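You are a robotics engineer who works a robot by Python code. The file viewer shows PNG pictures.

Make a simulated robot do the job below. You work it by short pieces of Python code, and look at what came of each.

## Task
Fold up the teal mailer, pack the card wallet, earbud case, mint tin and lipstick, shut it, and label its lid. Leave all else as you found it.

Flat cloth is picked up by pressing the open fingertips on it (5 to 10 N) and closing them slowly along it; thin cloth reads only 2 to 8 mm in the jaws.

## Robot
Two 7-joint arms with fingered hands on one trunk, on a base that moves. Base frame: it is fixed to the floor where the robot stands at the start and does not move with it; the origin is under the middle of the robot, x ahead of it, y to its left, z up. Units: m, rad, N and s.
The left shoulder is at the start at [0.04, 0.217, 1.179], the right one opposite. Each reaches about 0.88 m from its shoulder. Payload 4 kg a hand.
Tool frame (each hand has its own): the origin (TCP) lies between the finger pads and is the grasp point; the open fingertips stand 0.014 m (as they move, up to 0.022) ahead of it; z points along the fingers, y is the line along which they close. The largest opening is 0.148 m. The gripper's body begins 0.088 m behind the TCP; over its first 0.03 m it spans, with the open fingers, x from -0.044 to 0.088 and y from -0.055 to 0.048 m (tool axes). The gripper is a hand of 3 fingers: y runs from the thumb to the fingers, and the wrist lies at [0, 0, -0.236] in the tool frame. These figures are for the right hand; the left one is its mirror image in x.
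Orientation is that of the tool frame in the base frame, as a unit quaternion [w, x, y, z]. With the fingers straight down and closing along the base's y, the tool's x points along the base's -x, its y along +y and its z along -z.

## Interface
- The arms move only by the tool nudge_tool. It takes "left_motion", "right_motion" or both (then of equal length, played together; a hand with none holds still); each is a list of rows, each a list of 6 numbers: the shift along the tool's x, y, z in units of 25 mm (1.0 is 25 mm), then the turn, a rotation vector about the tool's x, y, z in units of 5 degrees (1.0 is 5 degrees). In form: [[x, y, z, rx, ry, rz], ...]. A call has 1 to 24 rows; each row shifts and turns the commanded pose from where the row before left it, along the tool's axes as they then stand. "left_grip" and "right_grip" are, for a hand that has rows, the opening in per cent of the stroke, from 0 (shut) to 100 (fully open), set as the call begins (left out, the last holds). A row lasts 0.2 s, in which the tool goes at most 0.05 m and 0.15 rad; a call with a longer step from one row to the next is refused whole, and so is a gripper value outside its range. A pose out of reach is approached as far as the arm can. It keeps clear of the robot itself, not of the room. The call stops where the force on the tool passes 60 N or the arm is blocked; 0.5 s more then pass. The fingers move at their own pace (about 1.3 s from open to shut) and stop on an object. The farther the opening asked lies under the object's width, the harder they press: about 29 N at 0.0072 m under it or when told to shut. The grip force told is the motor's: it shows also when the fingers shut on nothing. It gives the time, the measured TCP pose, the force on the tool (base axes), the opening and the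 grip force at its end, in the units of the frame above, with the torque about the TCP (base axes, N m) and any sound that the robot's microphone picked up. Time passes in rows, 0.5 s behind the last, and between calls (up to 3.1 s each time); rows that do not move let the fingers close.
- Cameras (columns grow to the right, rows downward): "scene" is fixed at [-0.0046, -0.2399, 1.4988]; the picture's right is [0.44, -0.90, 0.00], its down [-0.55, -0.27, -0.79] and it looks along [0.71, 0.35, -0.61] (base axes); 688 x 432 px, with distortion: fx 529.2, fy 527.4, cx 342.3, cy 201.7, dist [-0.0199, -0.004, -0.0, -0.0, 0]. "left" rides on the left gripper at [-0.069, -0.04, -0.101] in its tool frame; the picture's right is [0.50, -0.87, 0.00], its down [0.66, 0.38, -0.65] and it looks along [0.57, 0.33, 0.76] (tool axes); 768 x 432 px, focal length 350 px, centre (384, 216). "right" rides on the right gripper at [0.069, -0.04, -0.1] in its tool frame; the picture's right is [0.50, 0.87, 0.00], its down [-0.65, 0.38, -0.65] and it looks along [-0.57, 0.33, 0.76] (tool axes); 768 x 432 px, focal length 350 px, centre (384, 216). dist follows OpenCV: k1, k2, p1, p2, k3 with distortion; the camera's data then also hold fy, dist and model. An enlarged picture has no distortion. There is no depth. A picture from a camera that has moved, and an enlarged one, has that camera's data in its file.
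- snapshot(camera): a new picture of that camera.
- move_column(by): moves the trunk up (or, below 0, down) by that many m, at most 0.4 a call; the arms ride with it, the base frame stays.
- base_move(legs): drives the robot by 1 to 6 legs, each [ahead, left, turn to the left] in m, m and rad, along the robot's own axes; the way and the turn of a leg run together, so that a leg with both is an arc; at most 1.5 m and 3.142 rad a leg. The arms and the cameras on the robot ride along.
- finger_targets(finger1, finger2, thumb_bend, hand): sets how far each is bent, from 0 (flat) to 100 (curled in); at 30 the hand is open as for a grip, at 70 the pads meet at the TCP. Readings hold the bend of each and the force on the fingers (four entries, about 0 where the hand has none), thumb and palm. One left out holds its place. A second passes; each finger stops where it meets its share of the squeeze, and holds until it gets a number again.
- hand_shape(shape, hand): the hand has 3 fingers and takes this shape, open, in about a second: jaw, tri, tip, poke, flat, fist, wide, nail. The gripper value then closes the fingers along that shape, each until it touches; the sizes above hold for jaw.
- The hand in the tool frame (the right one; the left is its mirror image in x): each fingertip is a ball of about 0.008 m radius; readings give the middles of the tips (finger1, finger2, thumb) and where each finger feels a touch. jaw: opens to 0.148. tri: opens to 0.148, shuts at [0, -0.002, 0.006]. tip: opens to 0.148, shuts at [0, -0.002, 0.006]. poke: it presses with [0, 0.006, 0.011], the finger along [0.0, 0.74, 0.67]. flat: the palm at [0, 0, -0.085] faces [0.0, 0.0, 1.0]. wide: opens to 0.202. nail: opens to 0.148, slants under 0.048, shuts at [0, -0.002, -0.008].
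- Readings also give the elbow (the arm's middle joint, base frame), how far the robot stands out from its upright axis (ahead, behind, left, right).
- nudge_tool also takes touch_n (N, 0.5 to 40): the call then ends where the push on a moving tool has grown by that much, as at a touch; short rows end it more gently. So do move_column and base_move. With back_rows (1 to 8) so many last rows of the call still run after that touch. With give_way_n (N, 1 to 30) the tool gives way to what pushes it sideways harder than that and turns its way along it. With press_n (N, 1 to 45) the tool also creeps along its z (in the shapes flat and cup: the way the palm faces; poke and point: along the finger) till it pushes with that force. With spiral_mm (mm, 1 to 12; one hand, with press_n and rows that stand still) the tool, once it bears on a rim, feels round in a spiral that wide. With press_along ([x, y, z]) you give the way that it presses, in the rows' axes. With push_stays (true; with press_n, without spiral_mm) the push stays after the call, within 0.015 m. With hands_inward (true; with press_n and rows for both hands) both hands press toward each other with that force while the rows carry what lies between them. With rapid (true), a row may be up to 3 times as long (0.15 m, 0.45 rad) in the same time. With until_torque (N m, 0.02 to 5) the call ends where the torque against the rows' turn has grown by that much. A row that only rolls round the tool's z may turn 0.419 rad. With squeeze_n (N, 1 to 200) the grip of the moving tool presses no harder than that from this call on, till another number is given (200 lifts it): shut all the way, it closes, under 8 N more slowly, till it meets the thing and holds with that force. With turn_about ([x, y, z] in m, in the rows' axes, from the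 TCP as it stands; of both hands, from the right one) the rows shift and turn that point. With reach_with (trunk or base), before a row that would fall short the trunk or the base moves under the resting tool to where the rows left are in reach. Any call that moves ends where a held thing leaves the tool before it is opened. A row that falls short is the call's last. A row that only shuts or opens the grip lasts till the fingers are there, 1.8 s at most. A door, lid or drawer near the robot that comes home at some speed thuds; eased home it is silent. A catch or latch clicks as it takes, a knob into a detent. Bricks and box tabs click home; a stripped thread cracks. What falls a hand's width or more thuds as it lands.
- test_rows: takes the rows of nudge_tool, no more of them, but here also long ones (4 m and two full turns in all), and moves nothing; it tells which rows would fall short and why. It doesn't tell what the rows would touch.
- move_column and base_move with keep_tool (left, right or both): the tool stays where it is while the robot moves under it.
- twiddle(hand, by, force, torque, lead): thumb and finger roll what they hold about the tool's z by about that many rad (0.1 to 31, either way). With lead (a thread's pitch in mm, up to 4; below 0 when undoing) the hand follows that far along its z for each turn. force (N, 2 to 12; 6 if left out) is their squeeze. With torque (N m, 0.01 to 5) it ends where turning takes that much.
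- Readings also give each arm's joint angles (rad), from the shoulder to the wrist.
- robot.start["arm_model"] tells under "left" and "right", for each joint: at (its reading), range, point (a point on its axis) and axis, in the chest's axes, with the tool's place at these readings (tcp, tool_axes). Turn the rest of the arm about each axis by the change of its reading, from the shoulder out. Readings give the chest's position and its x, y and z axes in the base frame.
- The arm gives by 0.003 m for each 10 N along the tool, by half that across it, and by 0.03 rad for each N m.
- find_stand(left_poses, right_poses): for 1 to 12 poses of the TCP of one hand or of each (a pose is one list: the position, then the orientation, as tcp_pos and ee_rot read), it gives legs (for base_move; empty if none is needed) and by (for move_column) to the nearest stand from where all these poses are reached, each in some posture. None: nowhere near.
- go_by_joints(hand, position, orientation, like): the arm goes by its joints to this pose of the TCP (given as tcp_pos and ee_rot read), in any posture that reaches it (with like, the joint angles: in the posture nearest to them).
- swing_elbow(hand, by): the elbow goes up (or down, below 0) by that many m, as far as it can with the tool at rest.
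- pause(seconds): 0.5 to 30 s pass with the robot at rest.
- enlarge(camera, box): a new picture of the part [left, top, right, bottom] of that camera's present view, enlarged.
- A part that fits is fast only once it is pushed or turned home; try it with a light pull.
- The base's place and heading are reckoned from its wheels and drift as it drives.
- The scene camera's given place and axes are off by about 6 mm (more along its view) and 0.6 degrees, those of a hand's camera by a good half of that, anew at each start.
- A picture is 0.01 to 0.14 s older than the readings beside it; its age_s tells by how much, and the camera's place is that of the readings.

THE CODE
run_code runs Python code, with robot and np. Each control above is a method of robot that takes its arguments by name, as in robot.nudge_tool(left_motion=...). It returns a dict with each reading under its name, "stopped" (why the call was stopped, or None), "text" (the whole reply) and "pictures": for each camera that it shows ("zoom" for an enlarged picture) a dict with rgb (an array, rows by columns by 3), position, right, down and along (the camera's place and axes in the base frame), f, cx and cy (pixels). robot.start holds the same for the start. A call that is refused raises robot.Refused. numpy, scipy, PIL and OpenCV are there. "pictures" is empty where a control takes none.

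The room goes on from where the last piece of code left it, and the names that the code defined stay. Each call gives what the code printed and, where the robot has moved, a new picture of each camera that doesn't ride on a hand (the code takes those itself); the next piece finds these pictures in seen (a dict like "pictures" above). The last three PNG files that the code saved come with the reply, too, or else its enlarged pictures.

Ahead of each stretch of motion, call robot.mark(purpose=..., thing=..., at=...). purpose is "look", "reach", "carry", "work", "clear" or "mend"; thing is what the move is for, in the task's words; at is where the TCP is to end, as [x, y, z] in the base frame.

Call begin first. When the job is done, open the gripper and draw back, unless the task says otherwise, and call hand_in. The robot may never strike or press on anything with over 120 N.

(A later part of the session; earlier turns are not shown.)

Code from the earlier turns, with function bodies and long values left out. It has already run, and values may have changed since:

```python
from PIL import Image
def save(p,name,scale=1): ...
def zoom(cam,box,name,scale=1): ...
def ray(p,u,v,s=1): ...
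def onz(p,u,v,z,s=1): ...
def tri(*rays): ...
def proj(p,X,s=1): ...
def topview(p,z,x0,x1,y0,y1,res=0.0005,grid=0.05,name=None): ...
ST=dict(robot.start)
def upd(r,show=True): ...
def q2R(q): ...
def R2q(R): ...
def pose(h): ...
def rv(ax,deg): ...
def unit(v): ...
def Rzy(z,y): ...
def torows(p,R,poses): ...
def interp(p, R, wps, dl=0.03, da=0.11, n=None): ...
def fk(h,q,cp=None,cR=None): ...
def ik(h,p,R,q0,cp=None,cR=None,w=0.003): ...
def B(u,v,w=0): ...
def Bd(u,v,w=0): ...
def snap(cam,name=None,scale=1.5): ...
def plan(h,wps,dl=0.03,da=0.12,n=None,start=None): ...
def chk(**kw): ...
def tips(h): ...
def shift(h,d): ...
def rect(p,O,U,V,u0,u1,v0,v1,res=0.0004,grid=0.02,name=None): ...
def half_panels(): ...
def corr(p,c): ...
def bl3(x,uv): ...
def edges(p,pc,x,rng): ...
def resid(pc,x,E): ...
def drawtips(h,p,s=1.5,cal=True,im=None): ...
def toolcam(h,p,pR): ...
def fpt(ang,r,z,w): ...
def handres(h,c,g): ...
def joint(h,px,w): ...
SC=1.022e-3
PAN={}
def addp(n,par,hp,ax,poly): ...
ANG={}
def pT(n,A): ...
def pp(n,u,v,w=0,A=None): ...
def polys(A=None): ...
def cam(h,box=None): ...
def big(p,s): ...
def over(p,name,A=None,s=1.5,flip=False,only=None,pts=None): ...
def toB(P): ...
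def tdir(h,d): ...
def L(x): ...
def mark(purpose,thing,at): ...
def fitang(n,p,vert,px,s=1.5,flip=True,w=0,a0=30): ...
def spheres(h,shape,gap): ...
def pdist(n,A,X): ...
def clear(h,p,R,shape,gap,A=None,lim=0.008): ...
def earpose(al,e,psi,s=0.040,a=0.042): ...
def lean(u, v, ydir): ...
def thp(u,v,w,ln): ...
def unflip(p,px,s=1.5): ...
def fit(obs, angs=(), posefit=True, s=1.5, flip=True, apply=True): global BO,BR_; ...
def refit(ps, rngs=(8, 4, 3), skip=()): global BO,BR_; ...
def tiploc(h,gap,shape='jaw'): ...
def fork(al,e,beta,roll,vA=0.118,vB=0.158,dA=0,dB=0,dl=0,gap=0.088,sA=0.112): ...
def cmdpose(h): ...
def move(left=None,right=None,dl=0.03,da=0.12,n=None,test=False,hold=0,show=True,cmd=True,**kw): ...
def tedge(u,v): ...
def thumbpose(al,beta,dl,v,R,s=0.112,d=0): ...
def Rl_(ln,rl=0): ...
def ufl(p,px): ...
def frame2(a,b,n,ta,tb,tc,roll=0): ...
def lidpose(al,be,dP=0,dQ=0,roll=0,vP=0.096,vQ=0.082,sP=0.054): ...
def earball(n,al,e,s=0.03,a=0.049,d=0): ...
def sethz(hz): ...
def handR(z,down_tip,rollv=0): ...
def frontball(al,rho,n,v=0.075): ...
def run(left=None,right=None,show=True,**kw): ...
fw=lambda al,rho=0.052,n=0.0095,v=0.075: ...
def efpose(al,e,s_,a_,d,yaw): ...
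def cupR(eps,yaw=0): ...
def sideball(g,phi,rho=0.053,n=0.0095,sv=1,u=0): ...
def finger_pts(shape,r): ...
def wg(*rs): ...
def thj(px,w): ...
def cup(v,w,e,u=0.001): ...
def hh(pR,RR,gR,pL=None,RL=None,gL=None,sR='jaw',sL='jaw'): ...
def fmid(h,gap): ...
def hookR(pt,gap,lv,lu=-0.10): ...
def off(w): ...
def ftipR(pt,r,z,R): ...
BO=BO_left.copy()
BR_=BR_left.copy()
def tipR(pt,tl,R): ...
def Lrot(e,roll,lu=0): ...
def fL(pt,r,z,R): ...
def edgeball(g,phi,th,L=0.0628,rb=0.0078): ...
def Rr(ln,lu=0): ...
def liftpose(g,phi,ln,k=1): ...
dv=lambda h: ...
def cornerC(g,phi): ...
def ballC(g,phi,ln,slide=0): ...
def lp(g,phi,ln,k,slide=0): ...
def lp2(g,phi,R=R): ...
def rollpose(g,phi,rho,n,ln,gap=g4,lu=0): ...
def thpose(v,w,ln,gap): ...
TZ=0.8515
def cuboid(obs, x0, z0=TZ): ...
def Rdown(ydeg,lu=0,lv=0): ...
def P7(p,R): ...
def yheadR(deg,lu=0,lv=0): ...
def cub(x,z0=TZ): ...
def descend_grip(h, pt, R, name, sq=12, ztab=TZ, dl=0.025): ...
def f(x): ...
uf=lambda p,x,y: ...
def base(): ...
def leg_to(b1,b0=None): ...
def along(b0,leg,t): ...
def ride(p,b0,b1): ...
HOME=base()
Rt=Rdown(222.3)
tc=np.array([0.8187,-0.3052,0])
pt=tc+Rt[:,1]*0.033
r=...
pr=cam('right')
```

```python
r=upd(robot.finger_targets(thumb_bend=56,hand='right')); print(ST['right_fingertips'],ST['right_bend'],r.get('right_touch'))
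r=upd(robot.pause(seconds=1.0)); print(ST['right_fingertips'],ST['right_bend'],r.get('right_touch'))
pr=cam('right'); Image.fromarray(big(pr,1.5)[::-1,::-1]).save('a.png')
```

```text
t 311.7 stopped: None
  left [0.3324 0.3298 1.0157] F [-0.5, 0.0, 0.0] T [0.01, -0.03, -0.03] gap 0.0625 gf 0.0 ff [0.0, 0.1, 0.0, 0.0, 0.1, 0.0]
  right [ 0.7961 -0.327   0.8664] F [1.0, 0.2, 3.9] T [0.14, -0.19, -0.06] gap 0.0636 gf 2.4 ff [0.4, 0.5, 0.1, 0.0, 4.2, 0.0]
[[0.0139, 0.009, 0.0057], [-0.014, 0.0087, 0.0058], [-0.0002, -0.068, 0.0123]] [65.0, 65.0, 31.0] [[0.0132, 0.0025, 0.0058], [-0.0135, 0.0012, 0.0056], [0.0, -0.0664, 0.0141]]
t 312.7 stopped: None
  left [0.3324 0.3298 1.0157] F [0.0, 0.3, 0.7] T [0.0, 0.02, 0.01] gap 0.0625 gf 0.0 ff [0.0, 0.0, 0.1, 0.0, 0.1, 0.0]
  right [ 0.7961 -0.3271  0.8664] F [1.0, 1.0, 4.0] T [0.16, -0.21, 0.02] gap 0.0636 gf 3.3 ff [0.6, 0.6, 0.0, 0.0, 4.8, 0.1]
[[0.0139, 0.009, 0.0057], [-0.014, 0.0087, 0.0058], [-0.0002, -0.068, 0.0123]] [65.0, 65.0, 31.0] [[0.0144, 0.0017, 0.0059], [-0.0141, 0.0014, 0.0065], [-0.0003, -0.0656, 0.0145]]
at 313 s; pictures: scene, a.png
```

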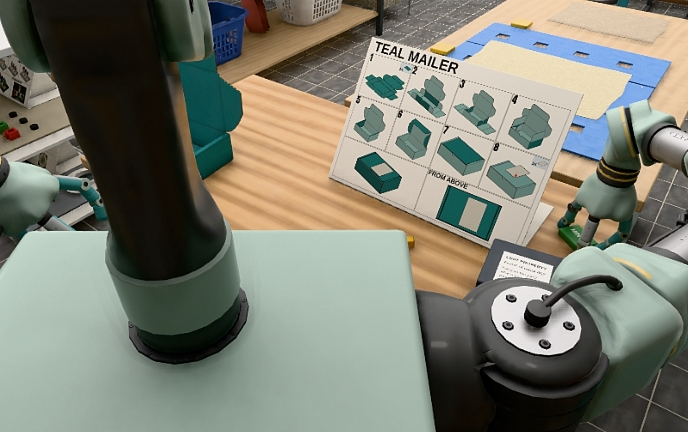

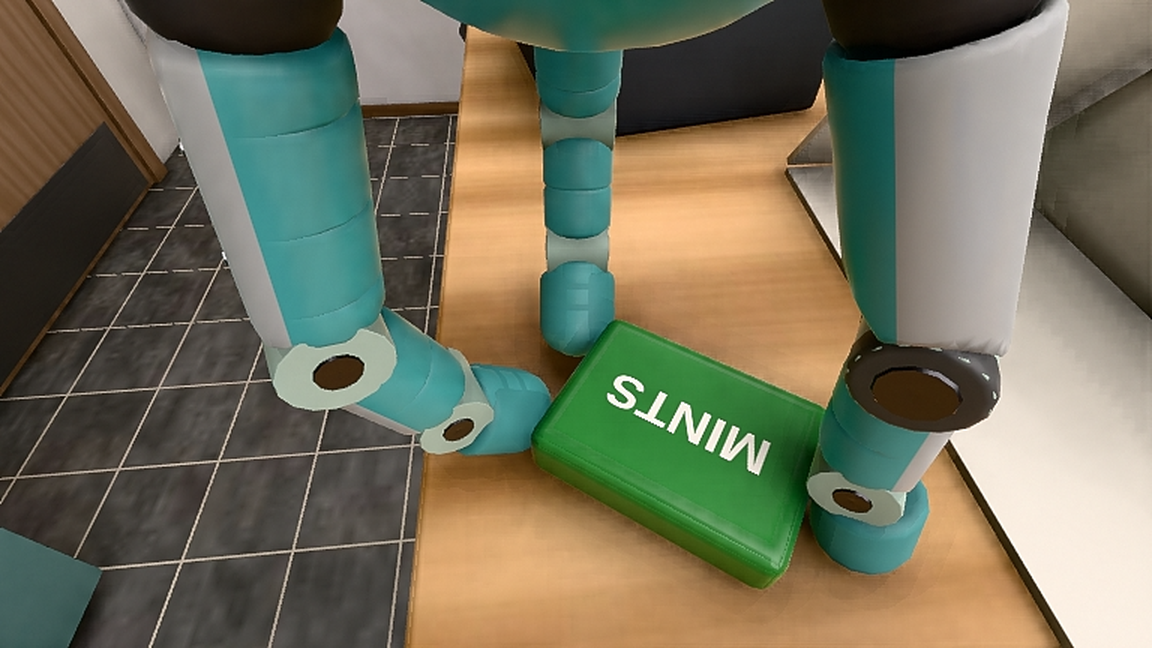

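```python
mark('carry','mint tin',[0.66,-0.31,1.02])
p0,R0=cmdpose('right')
r=run(right=[(p0+[0,0,0.002],R0),(p0+[0,0,0.004],R0)]+[(p0+[0,0,0.006],R0)]*4); print(ST['right_fingertips'],ST['right_bend'],r.get('right_touch'))
pr=cam('right'); Image.fromarray(big(pr,1.5)[::-1,::-1]).save('a.png')
```

```text
t 314.0 stopped: None
  left [0.3328 0.3295 1.0157] F [0.5, 0.1, 0.5] T [0.0, -0.03, -0.02] gap 0.0625 gf 0.1 ff [0.1, 0.0, 0.0, 0.1, 0.0, 0.0]
  right [ 0.7948 -0.3274  0.8709] F [-0.2, -0.4, -0.5] T [-0.02, 0.02, 0.01] gap 0.062 gf 2.8 ff [1.6, 1.4, 0.0, 0.1, 3.0, 0.1]
  | right joints allow a turn about the tool's z of: [3.665, -2.269]
[[0.0146, 0.0106, 0.007], [-0.0135, 0.01, 0.0072], [0.0, -0.0657, 0.0132]] [65.0, 65.0, 31.0] [[0.0143, 0.0027, 0.0072], [-0.0136, 0.0032, 0.0068], [0.0006, -0.0573, 0.0017]]
at 314 s; pictures: scene, a.png
```

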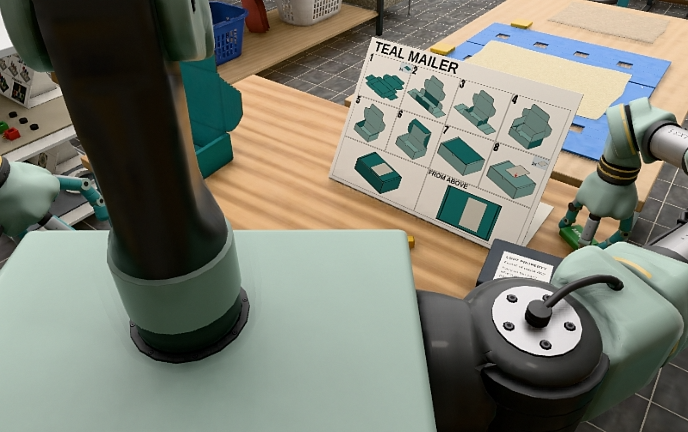

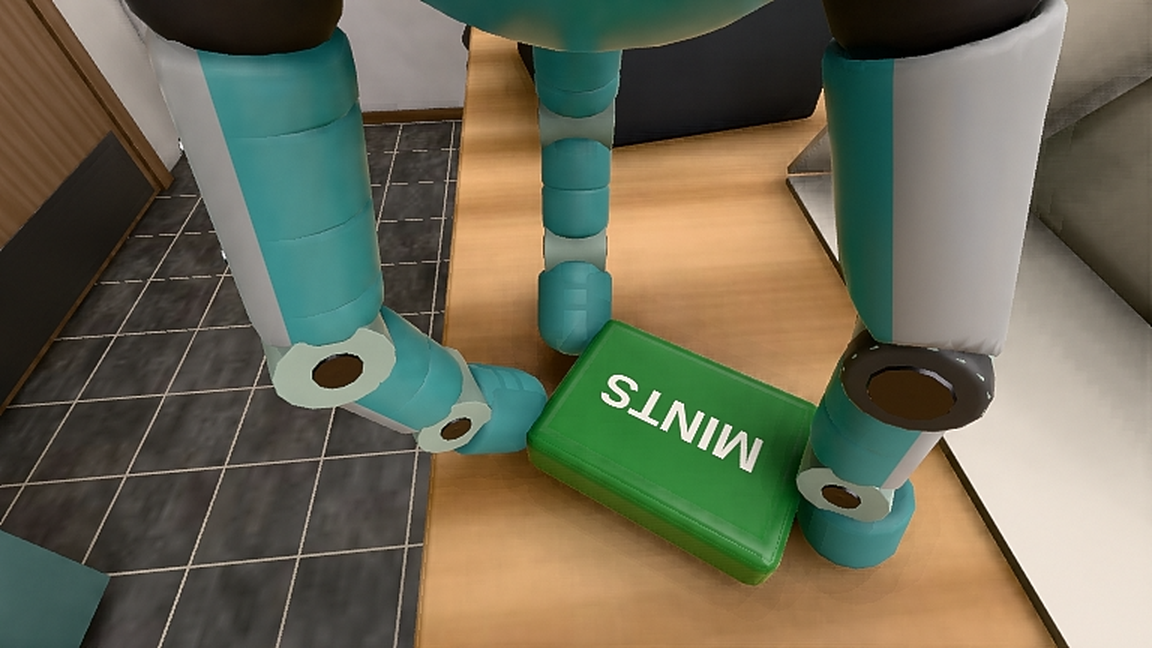

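```python
bn=base(); dth=np.degrees(bn[2]-HOME[2])
pTr=ride(B(-0.04,-0.13,0.15),HOME,bn); RTr=Rdown(262.1+dth); print(pTr,262.1+dth)
p0,R0=cmdpose('right')
wps=[(p0+[-0.003,-0.003,0.05],R0),(np.array([0.74,-0.335,0.985]),Rdown(226)),(np.array([0.66,-0.28,1.005]),Rdown(240)),(pTr,RTr)]
move(right=wps,dl=0.03,test=True)
mark('carry','mint tin',pTr)
r=move(right=wps,dl=0.03); print(ST['right_fingertips'],r.get('right_touch'))
LEG2=leg_to(HOME); print(LEG2)
for t in np.linspace(0,1,7):
    b=along(bn,LEG2,t); print(b.round(3),'edge',round((0.42-b[0])*0.9785-(-0.285-b[1])*0.206,3),'R',toB(ride(pose('right')[0],bn,b)).round(3),'L',toB(ride(pose('left')[0],bn,b)).round(3),'E',ride(ST['right_elbow'],bn,b).round(2))
pr=cam('right'); Image.fromarray(big(pr,1.5)[::-1,::-1]).save('a.png')
```

```text
[0.5371 0.0421 1.0045] 292.06569268534207
rows 20
TEST: every row is in reach
right fingertips at the last pose, as now bent (base frame): [[0.553, 0.037, 0.998], [0.527, 0.027, 0.998], [0.511, 0.102, 0.993]]
t 318.7 stopped: None
  left [0.3323 0.33   1.0156] F [-0.2, -0.7, 0.6] T [0.01, 0.02, -0.03] gap 0.0625 gf 0.1 ff [0.2, 0.1, 0.1, 0.0, 0.0, 0.0]
  right [0.5352 0.0424 1.0055] F [-0.2, -0.1, -0.4] T [0.0, -0.03, 0.0] gap 0.0622 gf 2.4 ff [1.3, 1.4, 0.1, 0.0, 2.8, 0.0]
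  | right joints allow a turn about the tool's z of: [4.189, -2.443]
[[0.0146, 0.0106, 0.007], [-0.0135, 0.01, 0.0072], [0.0, -0.0657, 0.0132]] [[0.0137, 0.0035, 0.0071], [-0.0144, 0.0033, 0.0068], [0.0002, -0.057, 0.0034]]
[0.23598934705661243, 0.5832647099017021, -0.523]
[ 0.11  -0.063  0.43 ] edge 0.349 R [-0.117 -0.524  0.151] L [-0.358 -0.267  0.161] E [ 0.6  -0.23  1.26]
[0.11  0.042 0.343] edge 0.371 R [-0.119 -0.457  0.151] L [-0.336 -0.18   0.161] E [ 0.58 -0.17  1.26]
[0.119 0.146 0.256] edge 0.384 R [-0.115 -0.389  0.151] L [-0.307 -0.094  0.161] E [ 0.57 -0.11  1.26]
[0.137 0.25  0.168] edge 0.387 R [-0.105 -0.322  0.151] L [-0.271 -0.011  0.161] E [ 0.56 -0.04  1.26]
[0.164 0.351 0.081] edge 0.382 R [-0.09  -0.256  0.151] L [-0.228  0.068  0.161] E [0.56 0.02 1.26]
[ 0.199  0.449 -0.006] edge 0.367 R [-0.068 -0.191  0.151] L [-0.178  0.143  0.161] E [0.57 0.09 1.26]
[ 0.243  0.545 -0.093] edge 0.344 R [-0.042 -0.129  0.151] L [-0.122  0.214  0.161] E [0.58 0.15 1.26]
at 319 s; pictures: scene, a.png
```

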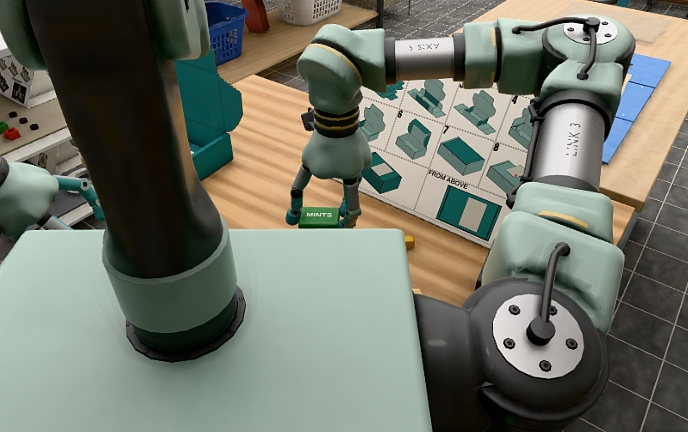

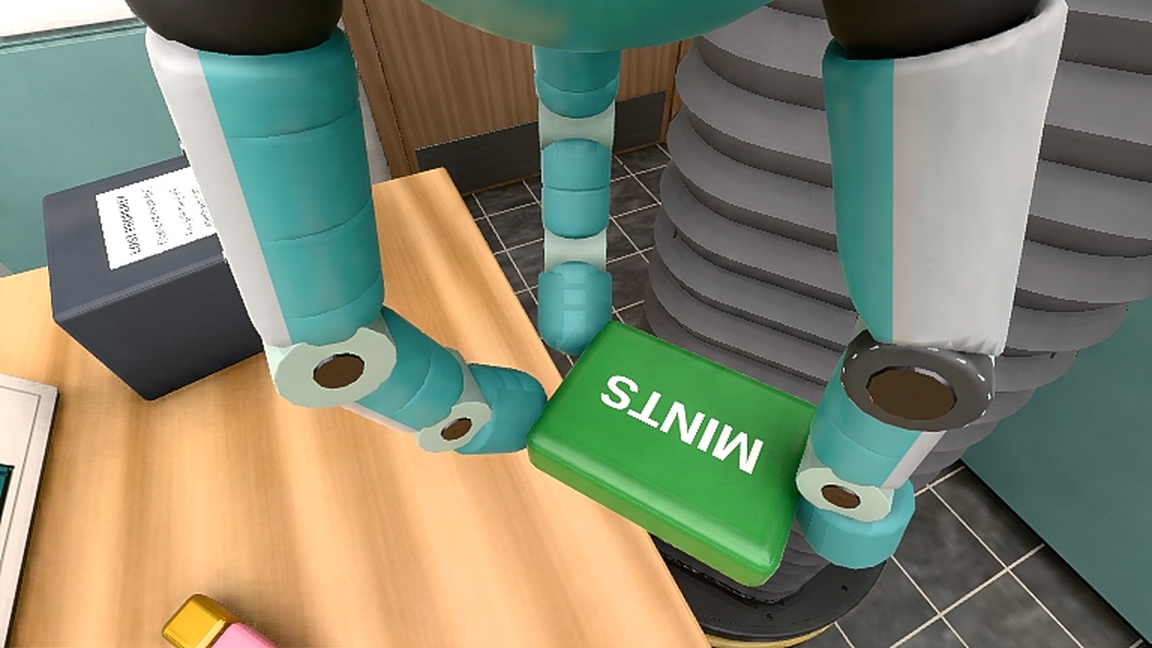

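```python
HOME2=HOME+[-0.006,0,0]
LEG2=leg_to(HOME2)
mark('carry','mint tin',B(-0.045,-0.13,0.15))
r=upd(robot.base_move(legs=[LEG2])); print(base(),HOME,ST['right_elbow'],toB(pose('right')[0]))
pl=cam('left'); over(pl,'a.png',flip=True); pr=cam('right'); over(pr,'b.png',flip=True)
```

```text
t 323.1 stopped: None
  left [0.6265 0.7723 1.0153] F [0.1, 0.6, 0.5] T [0.01, 0.03, 0.01] gap 0.0625 gf 0.1 ff [0.0, 0.0, 0.0, 0.0, 0.0, 0.0]
  right [0.6558 0.4213 1.0051] F [-0.2, 1.0, -0.2] T [-0.02, -0.01, 0.02] gap 0.0622 gf 3.4 ff [1.4, 1.3, 0.1, 0.0, 2.6, 0.1]
[ 0.2392  0.5441 -0.099 ] [ 0.2433  0.5446 -0.093 ] [0.5659, 0.1516, 1.2668] [-0.0498 -0.1324  0.1506]
at 323 s; pictures: scene, a.png, b.png
```

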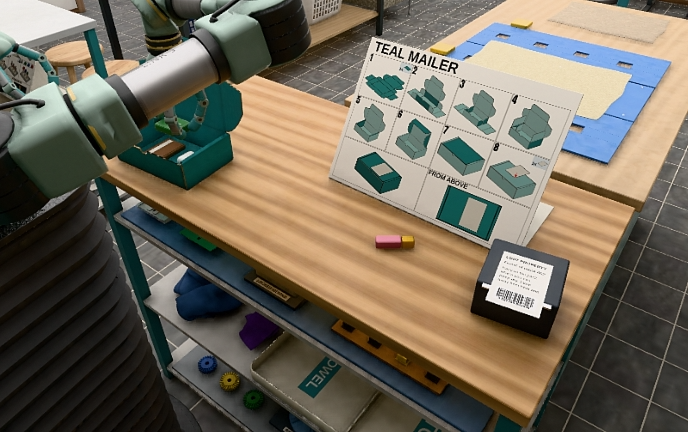

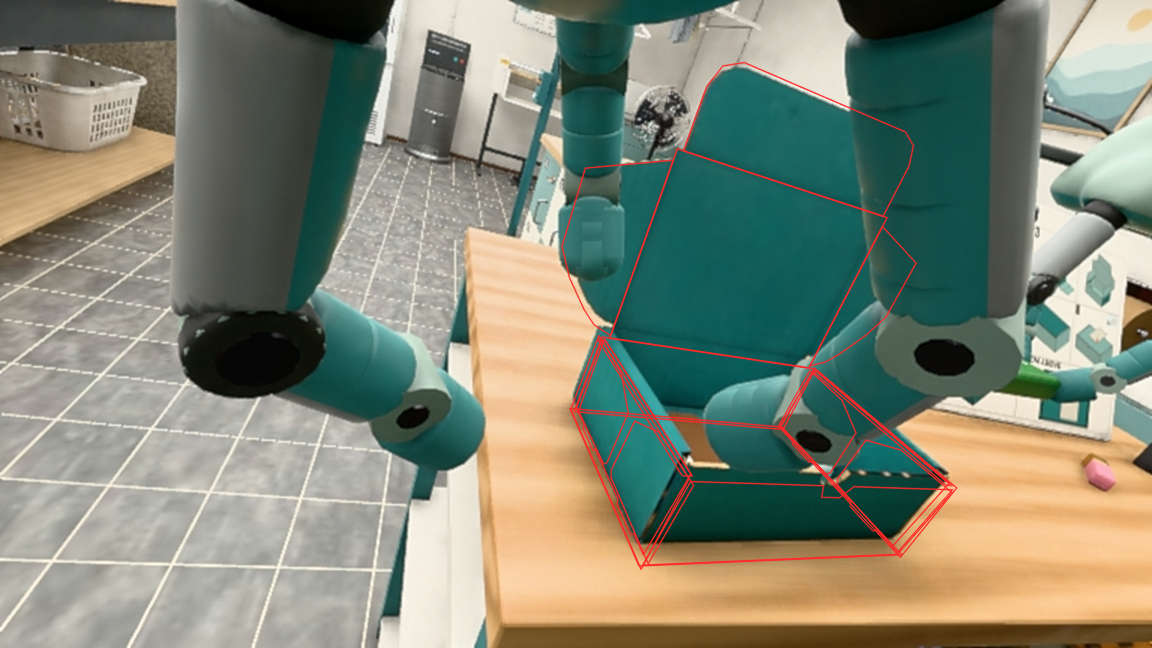

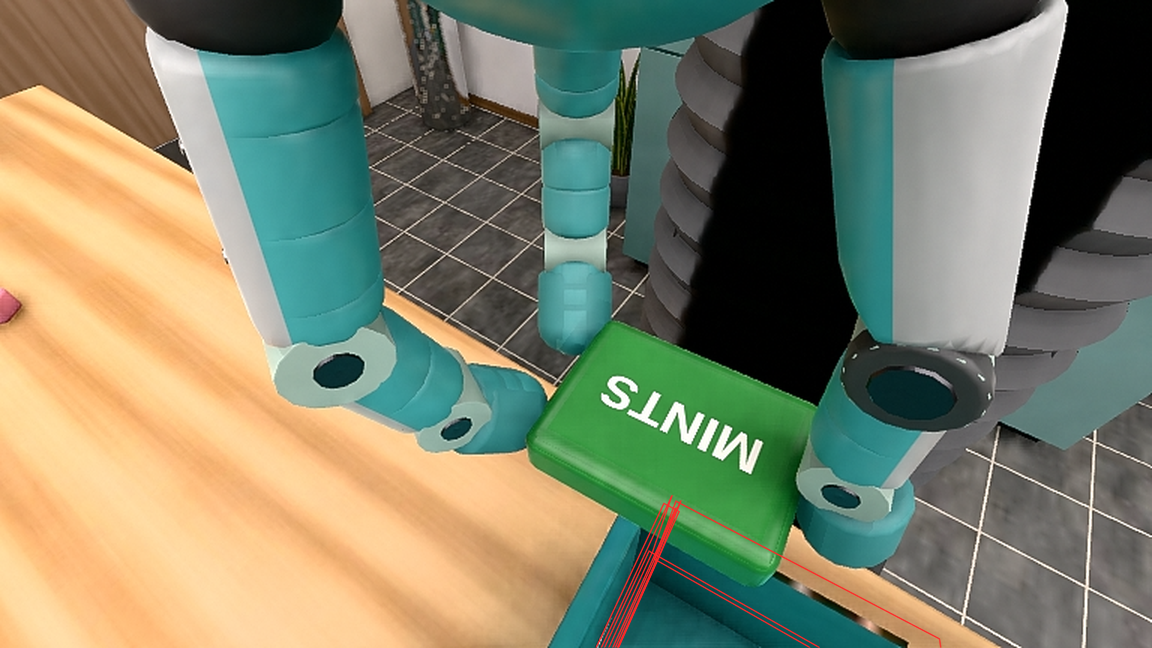

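```python
print(PAN.keys(),ANG,SC)
for k in PAN: print(k,PAN[k])
Image.fromarray(big(pl,3)[::-1,::-1][560:1160,1050:2000]).save('a.png')
Image.fromarray(big(pl,3)[::-1,::-1][60:700,1050:2000]).save('b.png')
```

```text
dict_keys(['floor', 'front', 'back', 'lid', 'tuck', 'efL', 'ebL', 'dL', 'oL', 'sL', 'iL', 'efR', 'ebR', 'dR', 'oR', 'sR', 'iR']) {'ebL': 90, 'back': 89, 'lid': -2.3, 'ebR': 90, 'dL': 0, 'front': 88, 'efL': 90, 'efR': 90, 'oL': 90, 'sL': 90, 'iL': 90, 'dR': 0, 'oR': 90, 'sR': 90, 'iR': 90} 0.001022
floor (None, array([ 0.    ,  0.    , -0.0015]), array([1., 0., 0.]), array([[-0.069 , -0.1068,  0.    ],
       [ 0.069 , -0.1068,  0.    ],
       [ 0.069 ,  0.1068,  0.    ],
       [-0.069 ,  0.1068,  0.    ]]))
front ('floor', array([-0.069 ,  0.    , -0.0015]), array([0., 1., 0.]), array([[-0.069 , -0.1032,  0.    ],
       [-0.1329, -0.1032,  0.    ],
       [-0.1329, -0.0123,  0.    ],
       [-0.1237, -0.0072,  0.    ],
       [-0.1237,  0.0072,  0.    ],
       [-0.1329,  0.0123,  0.    ],
       [-0.1329,  0.1032,  0.    ],
       [-0.069 ,  0.1032,  0.    ]]))
back ('floor', array([ 0.069 ,  0.    , -0.0015]), array([ 0., -1.,  0.]), array([[ 0.069 , -0.1032,  0.    ],
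       [ 0.1349, -0.1032,  0.    ],
       [ 0.1349,  0.1032,  0.    ],
       [ 0.069 ,  0.1032,  0.    ]]))
lid ('back', array([ 0.1349,  0.    , -0.0015]), array([ 0., -1.,  0.]), array([[ 0.1349, -0.0971,  0.    ],
       [ 0.2698, -0.0971,  0.    ],
       [ 0.2698,  0.0971,  0.    ],
       [ 0.1349,  0.0971,  0.    ]]))
tuck ('lid', array([ 0.2698,  0.    , -0.0015]), array([ 0., -1.,  0.]), array([[ 0.2698, -0.0925,  0.    ],
       [ 0.3086, -0.0925,  0.    ],
       [ 0.3219, -0.0869,  0.    ],
       [ 0.3281, -0.0736,  0.    ],
       [ 0.3281,  0.0736,  0.    ],
       [ 0.3219,  0.0869,  0.    ],
       [ 0.3086,  0.0925,  0.    ],
       [ 0.2698,  0.0925,  0.    ]]))
efL ('front', array([ 0.    ,  0.1032, -0.0015]), array([1., 0., 0.]), array([[-0.0721,  0.1032,  0.    ],
       [-0.0721,  0.1656,  0.    ],
       [-0.0756,  0.1686,  0.    ],
       [-0.1165,  0.1686,  0.    ],
       [-0.1298,  0.1441,  0.    ],
       [-0.1318,  0.1032,  0.    ]]))
ebL ('back', array([ 0.    ,  0.1032, -0.0015]), array([1., 0., 0.]), array([[0.0721, 0.1032, 0.    ],
       [0.0721, 0.1656, 0.    ],
       [0.0756, 0.1686, 0.    ],
       [0.1165, 0.1686, 0.    ],
       [0.1298, 0.1441, 0.    ],
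       [0.1318, 0.1032, 0.    ]]))
dL ('lid', array([ 0.    ,  0.0971, -0.0015]), array([1., 0., 0.]), array([[0.1369, 0.0971, 0.    ],
       [0.1431, 0.1124, 0.    ],
       [0.1533, 0.1237, 0.    ],
       [0.1737, 0.141 , 0.    ],
       [0.1932, 0.1523, 0.    ],
       [0.2432, 0.1523, 0.    ],
       [0.2627, 0.0971, 0.    ]]))
oL ('floor', array([ 0.    ,  0.1068, -0.0015]), array([1., 0., 0.]), array([[-0.07  ,  0.1068,  0.    ],
       [-0.07  ,  0.1727,  0.    ],
       [ 0.07  ,  0.1727,  0.    ],
       [ 0.07  ,  0.1068,  0.    ]]))
sL ('oL', array([ 0.    ,  0.1727, -0.0015]), array([1., 0., 0.]), array([[-0.0664,  0.1727,  0.    ],
       [-0.0664,  0.1788,  0.    ],
       [ 0.0664,  0.1788,  0.    ],
       [ 0.0664,  0.1727,  0.    ]]))
iL ('sL', array([ 0.    ,  0.1788, -0.0015]), array([1., 0., 0.]), array([[-0.0664,  0.1788,  0.    ],
       [-0.0634,  0.2417,  0.    ],
       [-0.0491,  0.2417,  0.    ],
       [-0.047 ,  0.2448,  0.    ],
       [-0.0245,  0.2448,  0.    ],
       [-0.0225,  0.2417,  0.    ],
       [ 0.0225,  0.2417,  0.    ],
       [ 0.0245,  0.2448,  0.    ],
       [ 0.047 ,  0.2448,  0.    ],
       [ 0.0491,  0.2417,  0.    ],
       [ 0.0634,  0.2417,  0.    ],
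       [ 0.0664,  0.1788,  0.    ]]))
efR ('front', array([ 0.    , -0.1032, -0.0015]), array([-1.,  0.,  0.]), array([[-0.0721, -0.1032,  0.    ],
       [-0.0721, -0.1656,  0.    ],
       [-0.0756, -0.1686,  0.    ],
       [-0.1165, -0.1686,  0.    ],
       [-0.1298, -0.1441,  0.    ],
       [-0.1318, -0.1032,  0.    ]]))
ebR ('back', array([ 0.    , -0.1032, -0.0015]), array([-1.,  0.,  0.]), array([[ 0.0721, -0.1032,  0.    ],
       [ 0.0721, -0.1656,  0.    ],
       [ 0.0756, -0.1686,  0.    ],
       [ 0.1165, -0.1686,  0.    ],
       [ 0.1298, -0.1441,  0.    ],
       [ 0.1318, -0.1032,  0.    ]]))
dR ('lid', array([ 0.    , -0.0971, -0.0015]), array([-1.,  0.,  0.]), array([[ 0.1369, -0.0971,  0.    ],
       [ 0.1431, -0.1124,  0.    ],
       [ 0.1533, -0.1237,  0.    ],
       [ 0.1737, -0.141 ,  0.    ],
       [ 0.1932, -0.1523,  0.    ],
       [ 0.2432, -0.1523,  0.    ],
       [ 0.2627, -0.0971,  0.    ]]))
oR ('floor', array([ 0.    , -0.1068, -0.0015]), array([-1.,  0.,  0.]), array([[-0.07  , -0.1068,  0.    ],
       [-0.07  , -0.1727,  0.    ],
       [ 0.07  , -0.1727,  0.    ],
       [ 0.07  , -0.1068,  0.    ]]))
sR ('oR', array([ 0.    , -0.1727, -0.0015]), array([-1.,  0.,  0.]), array([[-0.0664, -0.1727,  0.    ],
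       [-0.0664, -0.1788,  0.    ],
       [ 0.0664, -0.1788,  0.    ],
       [ 0.0664, -0.1727,  0.    ]]))
iR ('sR', array([ 0.    , -0.1788, -0.0015]), array([-1.,  0.,  0.]), array([[-0.0664, -0.1788,  0.    ],
       [-0.0634, -0.2417,  0.    ],
       [-0.0491, -0.2417,  0.    ],
       [-0.047 , -0.2448,  0.    ],
       [-0.0245, -0.2448,  0.    ],
       [-0.0225, -0.2417,  0.    ],
       [ 0.0225, -0.2417,  0.    ],
       [ 0.0245, -0.2448,  0.    ],
       [ 0.047 , -0.2448,  0.    ],
       [ 0.0491, -0.2417,  0.    ],
       [ 0.0634, -0.2417,  0.    ],
       [ 0.0664, -0.1788,  0.    ]]))
at 323 s; pictures: a.png, b.png
```

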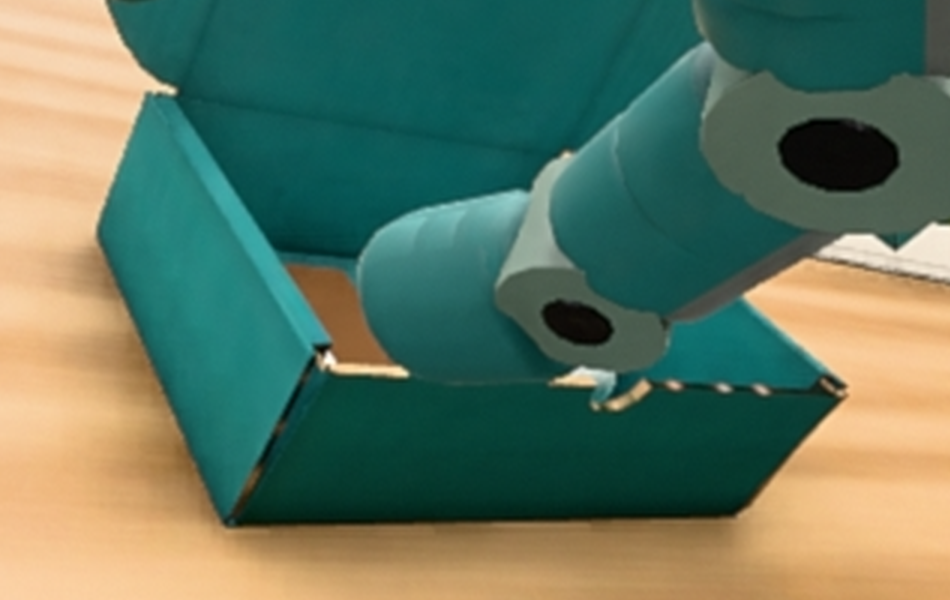

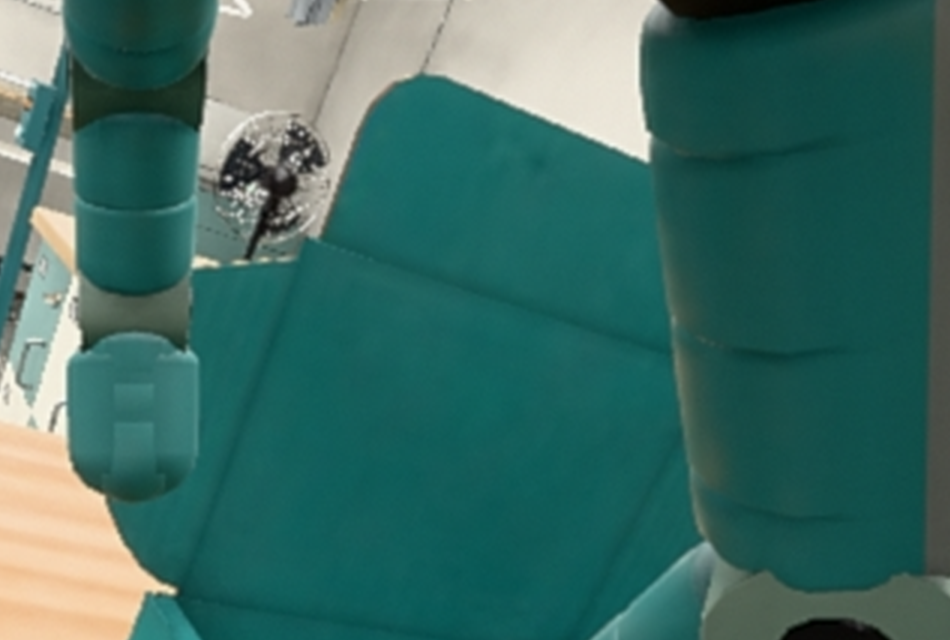

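```python
BO_old=BO.copy(); BR_old=BR_.copy()
def o(p,n,u,v,w,px): return (p,n,(u/SC,v/SC,w*1000),px)
obs=[o(pl,'oL',-0.07,0.1068,-0.003,(639,542)),o(pl,'oR',-0.07,-0.1068,-0.003,(895,537.5)),o(pl,'oL',0.07,0.1068,-0.003,(574,398)),o(pl,'oL',0.07,0.1727,-0.003,(598.5,327.5)),
o(pl,'oL',-0.07,0.1727,-0.003,(681.5,453)),o(pl,'oR',-0.07,-0.1727,-0.003,(948.5,476)),o(pl,'lid',0.2698,0.0971,0,(676.5,148.5)),o(pl,'lid',0.1349,0.0971,0,(614,326)),o(pl,'front',-0.1237,0.0072,-0.003,(823.5,483.5))]
fit(obs,angs=('lid',))
over(pl,'a.png',flip=True); over(pr,'b.png',flip=True)
```

```text
shift [ 13.7 -11.9] yaw -0.76 {'lid': np.float64(-4.0)} res [ 1. -1. -1. -3.  0.  1. -2.  2. -2. -2. -1.  3. -0.  2. -1. -2.  5.  2.] BO [0.7369 0.5338 0.8545] hd -8.65
at 323 s; pictures: a.png, b.png
```

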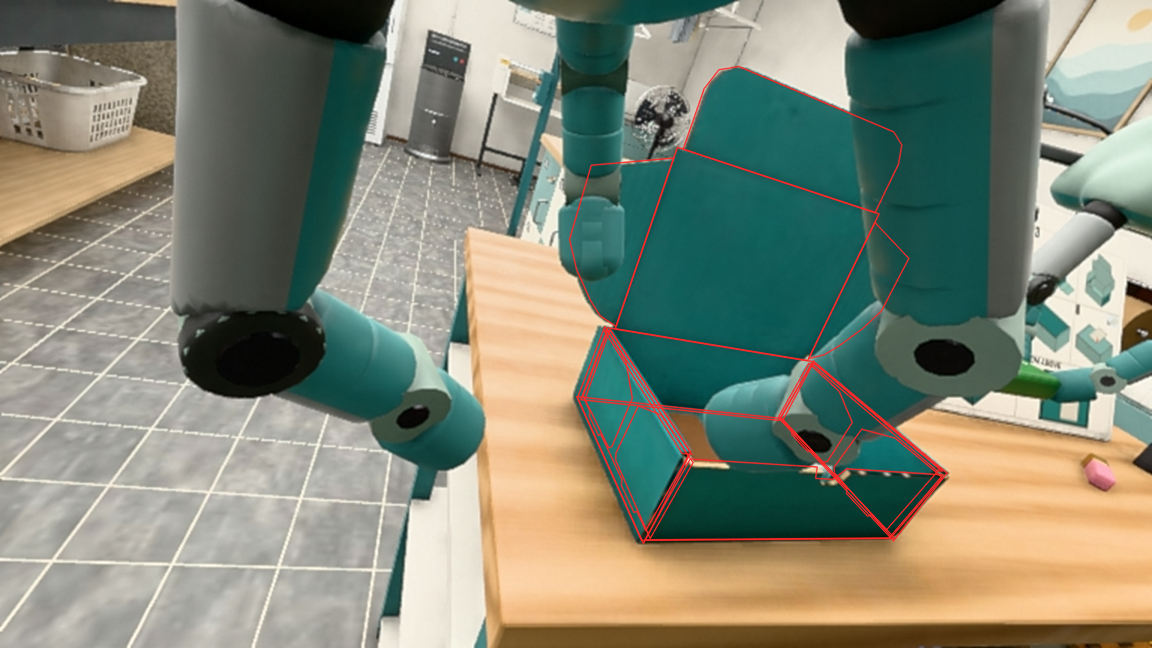

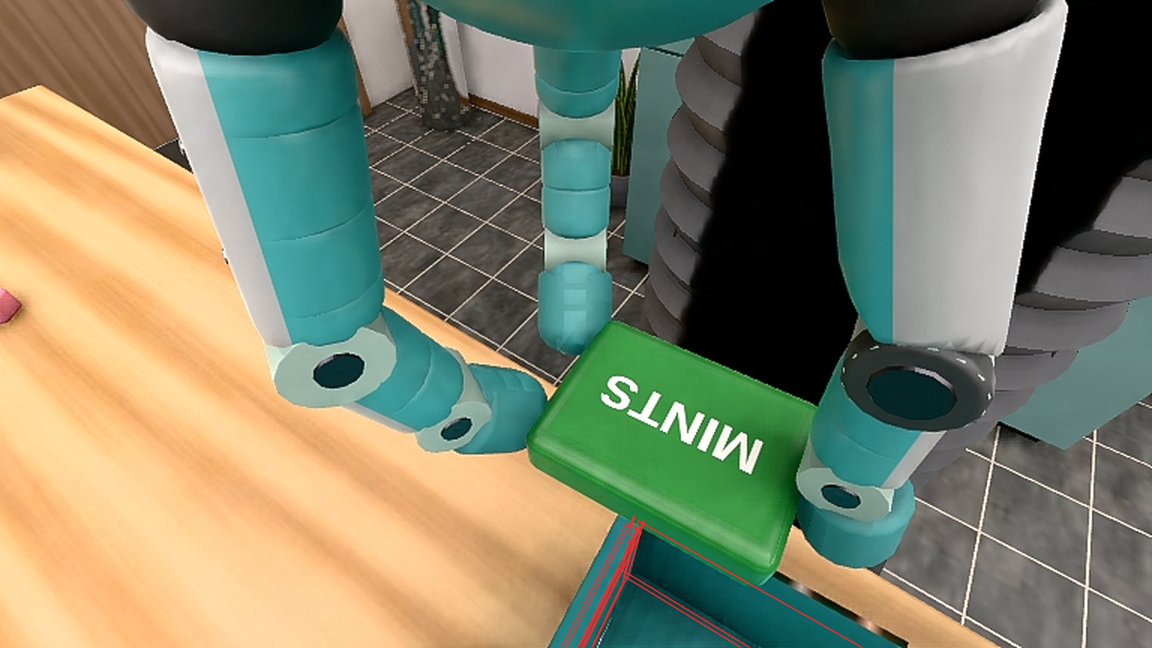

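```python
DRIFT=lambda p: BR_@BR_old.T@(np.array(p)-BO_old)+BO
hd=np.degrees(np.arctan2(BR_[1,0],BR_[0,0])); print(hd)
for ph_,u,v in [(-60,0.0,0.02),(-45,0.005,0.025),(-30,0.012,0.03),(-15,0.014,0.034),(0,0.015,0.036),(0,0.012,0.036)]:
    R=Rdown(hd+ph_); p=B(u,v,0.026)
    tin=np.array([toB(p+R@np.array([a,b,0.008])) for a in(-0.022,0.022) for b in(0.002,-0.057)])
    print(ph_,u,v,clear('right',p,R,'jaw',[0.046,0.046,0.116],lim=0.012),tin.min(0)[:2],tin.max(0)[:2])
print(hh(B(0.014,0.034,0.10),Rdown(hd-15),0.05,gL=0.0625,sL='wide'))
print(ST['right_joint angles'],ST["right joints allow a turn about the tool's z of"])
```

```text
-8.648010293575364
-60 0.0 0.02 ['back/f1.prox0 4', 'lid/f1.prox0 1', 'dL/cam 11', 'iL/th.mid 12'] [-0.0476  0.0073] [0.0201 0.0804]
-45 0.005 0.025 ['back/f1.prox0 1', 'lid/f1.prox0 -2'] [-0.0509  0.008 ] [0.022  0.0809]
-30 0.012 0.03 ['back/f1.mid -0', 'lid/f1.prox0 -3'] [-0.0484  0.0099] [0.0247 0.0776]
-15 0.014 0.034 ['front/th.mid 10', 'back/f1.prox0 6', 'lid/f1.prox0 4'] [-0.0468  0.0122] [0.0216 0.07  ]
0 0.015 0.036 ['front/th.mid 9', 'lid/body 12', 'ebL/f1.mid 10', 'oL/f1.prox0 11', 'sL/f1.prox0 6', 'iL/f1.prox0 5'] [-0.042  0.014] [0.017 0.058]
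0 0.012 0.036 ['front/th.mid 6', 'ebL/f1.mid 10', 'oL/f1.prox0 11', 'sL/f1.prox0 6', 'iL/f1.prox0 5'] [-0.045  0.014] [0.014 0.058]
L.f2.tip0/R.cam 111
[1.838, 0.478, -1.702, 1.983, -1.913, 1.768, -0.592] [4.189, -2.443]
at 323 s; pictures: none, as the robot has not moved
```

```python
Rp=Rdown(hd); p0,R0=cmdpose('right')
wps=[(B(-0.012,-0.01,0.125),Rdown(hd-25)),(B(0.015,0.034,0.095),Rp)]
ps_=interp(p0,R0,wps,dl=0.03,da=0.135)
for p,R in ps_:
    c=clear('right',p,R,'jaw',[0.02,0.02,0.116],lim=0.012)
    if c: print(toB(p),c)
print(len(ps_)); chk(right_motion=torows(p0,R0,ps_))
mark('carry','mint tin',B(0.015,0.034,0.026))
r=run(right=ps_)
pl=cam('left'); over(pl,'a.png',flip=True); pr=cam('right'); over(pr,'b.png',flip=True)
```

```text
12
TEST: every row is in reach
right fingertips at the last pose, as now bent (base frame): [[0.769, 0.577, 0.943], [0.765, 0.549, 0.943], [0.692, 0.574, 0.937]]
t 326.8 stopped: None
  left [0.6267 0.7727 1.0151] F [1.2, 0.5, 0.2] T [-0.01, 0.02, -0.01] gap 0.0625 gf 0.1 ff [0.0, 0.0, 0.0, 0.0, 0.1, 0.0]
  right [0.7577 0.5644 0.9487] F [-0.5, -0.3, -0.6] T [0.0, -0.01, 0.06] gap 0.0622 gf 2.1 ff [1.4, 1.4, 0.0, 0.0, 2.6, 0.0]
  | right joints allow a turn about the tool's z of: [5.76, -0.698]
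at 327 s; pictures: scene, a.png, b.png
```

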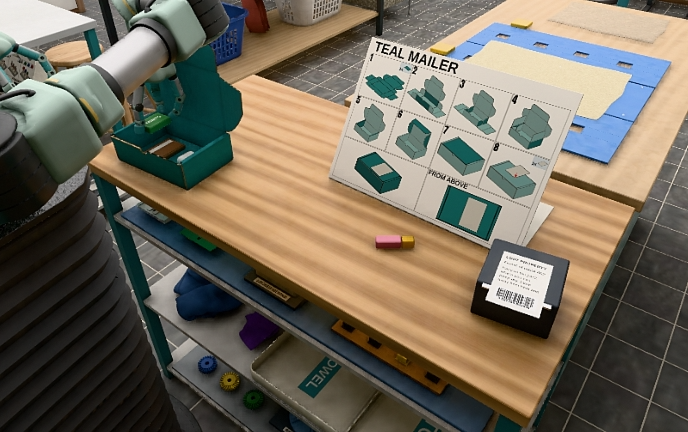

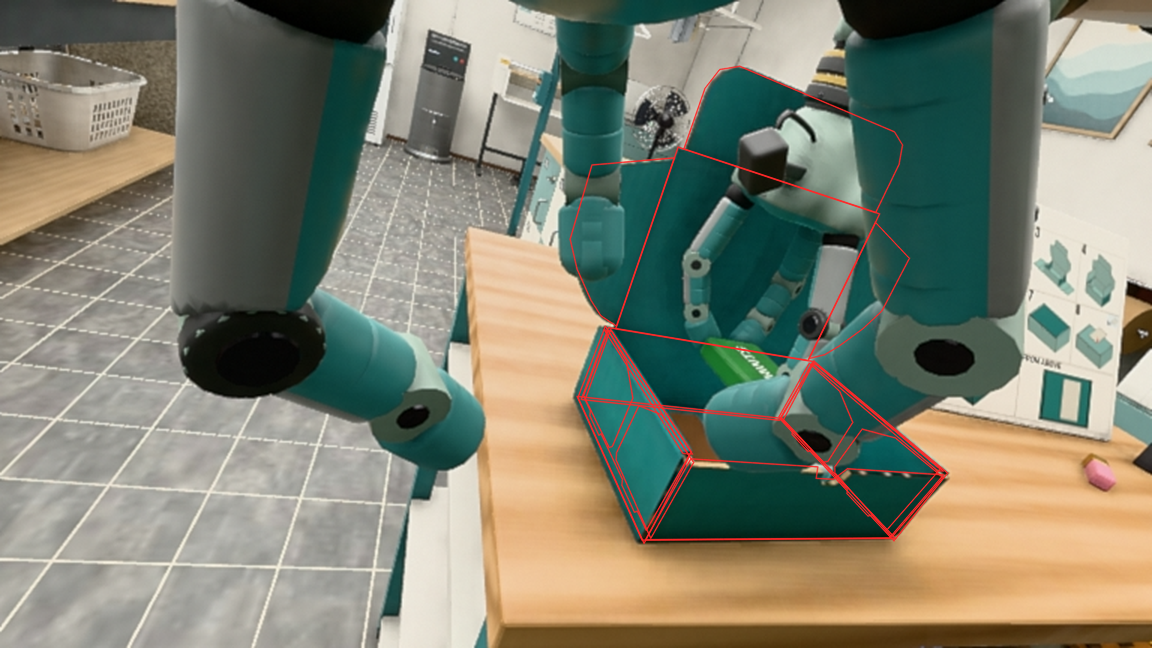

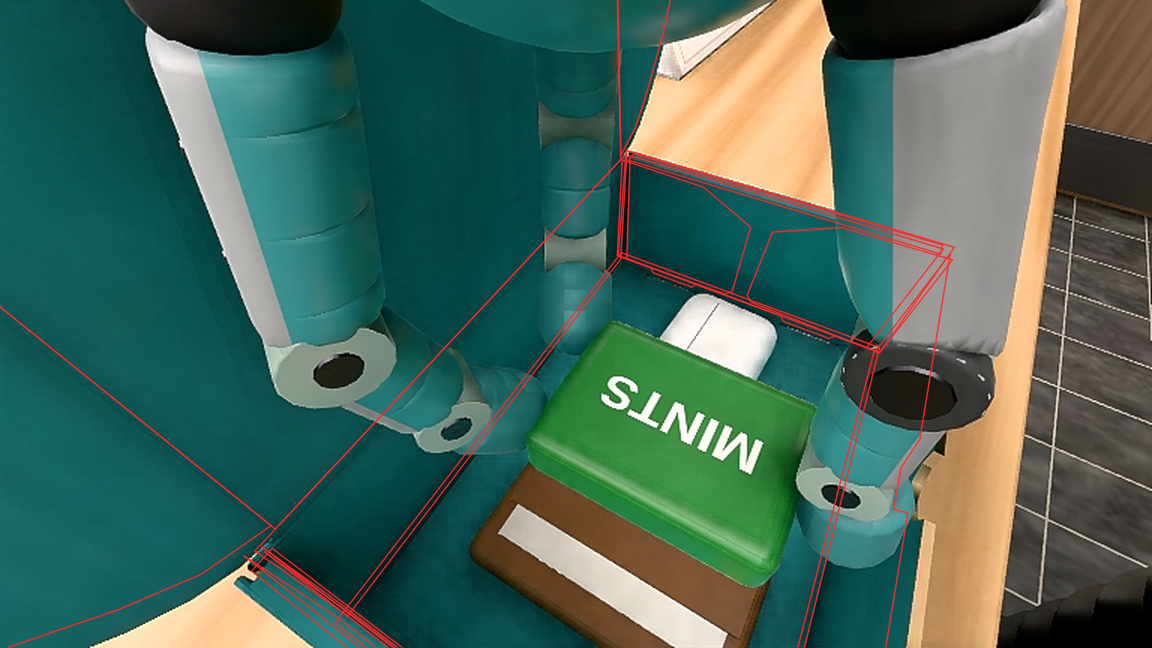

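```python
for nm,px,z in [('wallet left-back top',(470,544),0.8647),('wallet left edge',(600,645),0.8647),('wallet front edge',(752,645),0.8647),('ear far-back',(695,293),0.8755),('ear far-front',(779,328),0.8755),('floor right-back',(619,260),0.8545),('floor right-front',(870,357),0.8545),('front wall top',(912,600),0.9165)]:
    u=uf(pr,*px); print(nm,toB(onz(pr,u[0],u[1],z,1.5)))
r=move(right=[(B(0.014,0.036,0.036),Rp)],dl=0.016)
if not r['stopped']:
    r=move(right=[(B(0.014,0.036,0.022),Rp)],dl=0.003,touch_n=1.5)
print(toB(pose('right')[0]),ST['right_fingertips'],r.get('right_touch'))
pr=cam('right'); over(pr,'b.png',flip=True)
```

```text
wallet left-back top [0.0417 0.0657 0.0102]
wallet left edge [-0.0118  0.0699  0.0102]
wallet front edge [-0.0526  0.0465  0.0102]
ear far-back [ 0.0162 -0.0764  0.021 ]
ear far-front [-0.0239 -0.0745  0.021 ]
floor right-back [ 0.0669 -0.1005  0.    ]
floor right-front [-0.0663 -0.0985  0.    ]
front wall top [-0.0737  0.0336  0.062 ]
t 328.2 stopped: None
  left [0.6268 0.7727 1.0151] F [0.0, 0.2, -0.3] T [0.01, -0.01, 0.04] gap 0.0625 gf 0.0 ff [0.0, 0.0, 0.1, 0.0, 0.1, 0.1]
  right [0.7576 0.5665 0.891 ] F [-0.2, 1.2, 0.0] T [0.0, -0.02, 0.0] gap 0.0622 gf 2.9 ff [1.3, 1.4, 0.1, 0.0, 2.7, 0.0]
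  | right joints allow a turn about the tool's z of: [5.76, -0.698]
t 329.5 stopped: stopped in row 4 (right hand): the force on the tool changed by as much as was asked; the commanded pose now lies on the row's line, as far along as the tool got
  left [0.627  0.7728 1.0149] F [0.5, 0.1, -0.3] T [0.01, 0.03, -0.04] gap 0.0625 gf 0.0 ff [0.0, 0.0, 0.1, 0.1, 0.0, 0.0]
  right [0.7562 0.5675 0.8857] F [0.3, -0.1, 1.0] T [0.0, 0.03, -0.02] gap 0.0622 gf 3.1 ff [1.4, 1.2, 0.0, 0.0, 3.6, 0.1]
  | right joints allow a turn about the tool's z of: [5.76, -0.698]
  | stopped in row 4 (right hand): the force on the tool changed by as much as was asked; the commanded pose now lies on the row's line, as far along as the tool got
[0.014  0.0362 0.0312] [[0.0146, 0.0106, 0.007], [-0.0135, 0.01, 0.0072], [0.0, -0.0657, 0.0132]] [[0.0143, 0.0026, 0.0068], [-0.0145, 0.0032, 0.0071], [0.0002, -0.0603, 0.0067]]
at 330 s; pictures: scene, b.png
```

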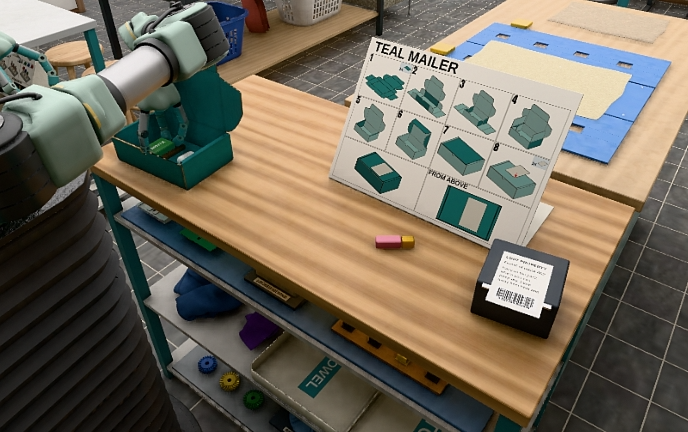

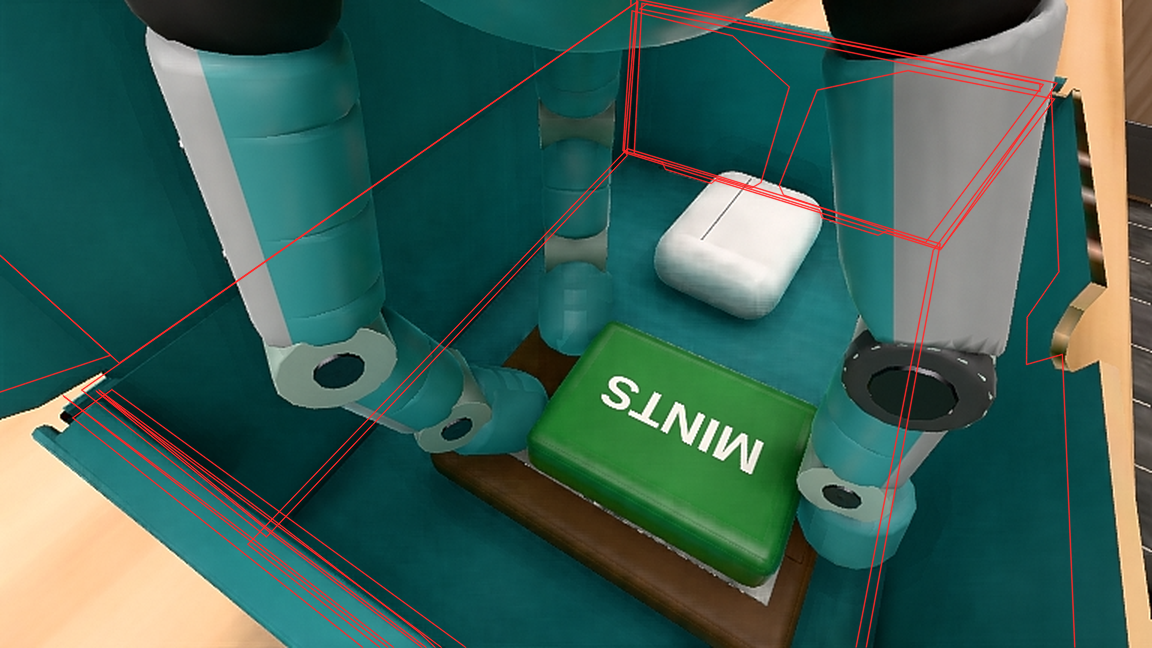

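```python
mark('clear','mint tin',B(0.014,0.036,0.11))
r=upd(robot.finger_targets(finger1=57,finger2=57,hand='right')); print(ST['right_fingertips'],ST['right_bend'],r.get('right_touch'))
pr=cam('right'); Image.fromarray(big(pr,1.5)[::-1,::-1]).save('a.png')
```

```text
t 330.6 stopped: None
  left [0.6267 0.7728 1.0151] F [-0.4, 0.7, -0.1] T [0.0, -0.02, 0.0] gap 0.0625 gf 0.0 ff [0.0, 0.0, 0.1, 0.1, 0.1, 0.0]
  right [0.7575 0.5672 0.8862] F [0.2, 0.1, 0.9] T [0.02, 0.05, 0.01] gap 0.0722 gf 0.5 ff [0.1, 0.1, 0.0, 0.0, 1.1, 0.0]
[[0.0268, 0.0174, 0.007], [-0.0272, 0.017, 0.0071], [0.0002, -0.0665, 0.0119]] [57.0, 57.0, 31.0] [None, None, [0.0, -0.0641, 0.0177]]
at 331 s; pictures: scene, a.png
```

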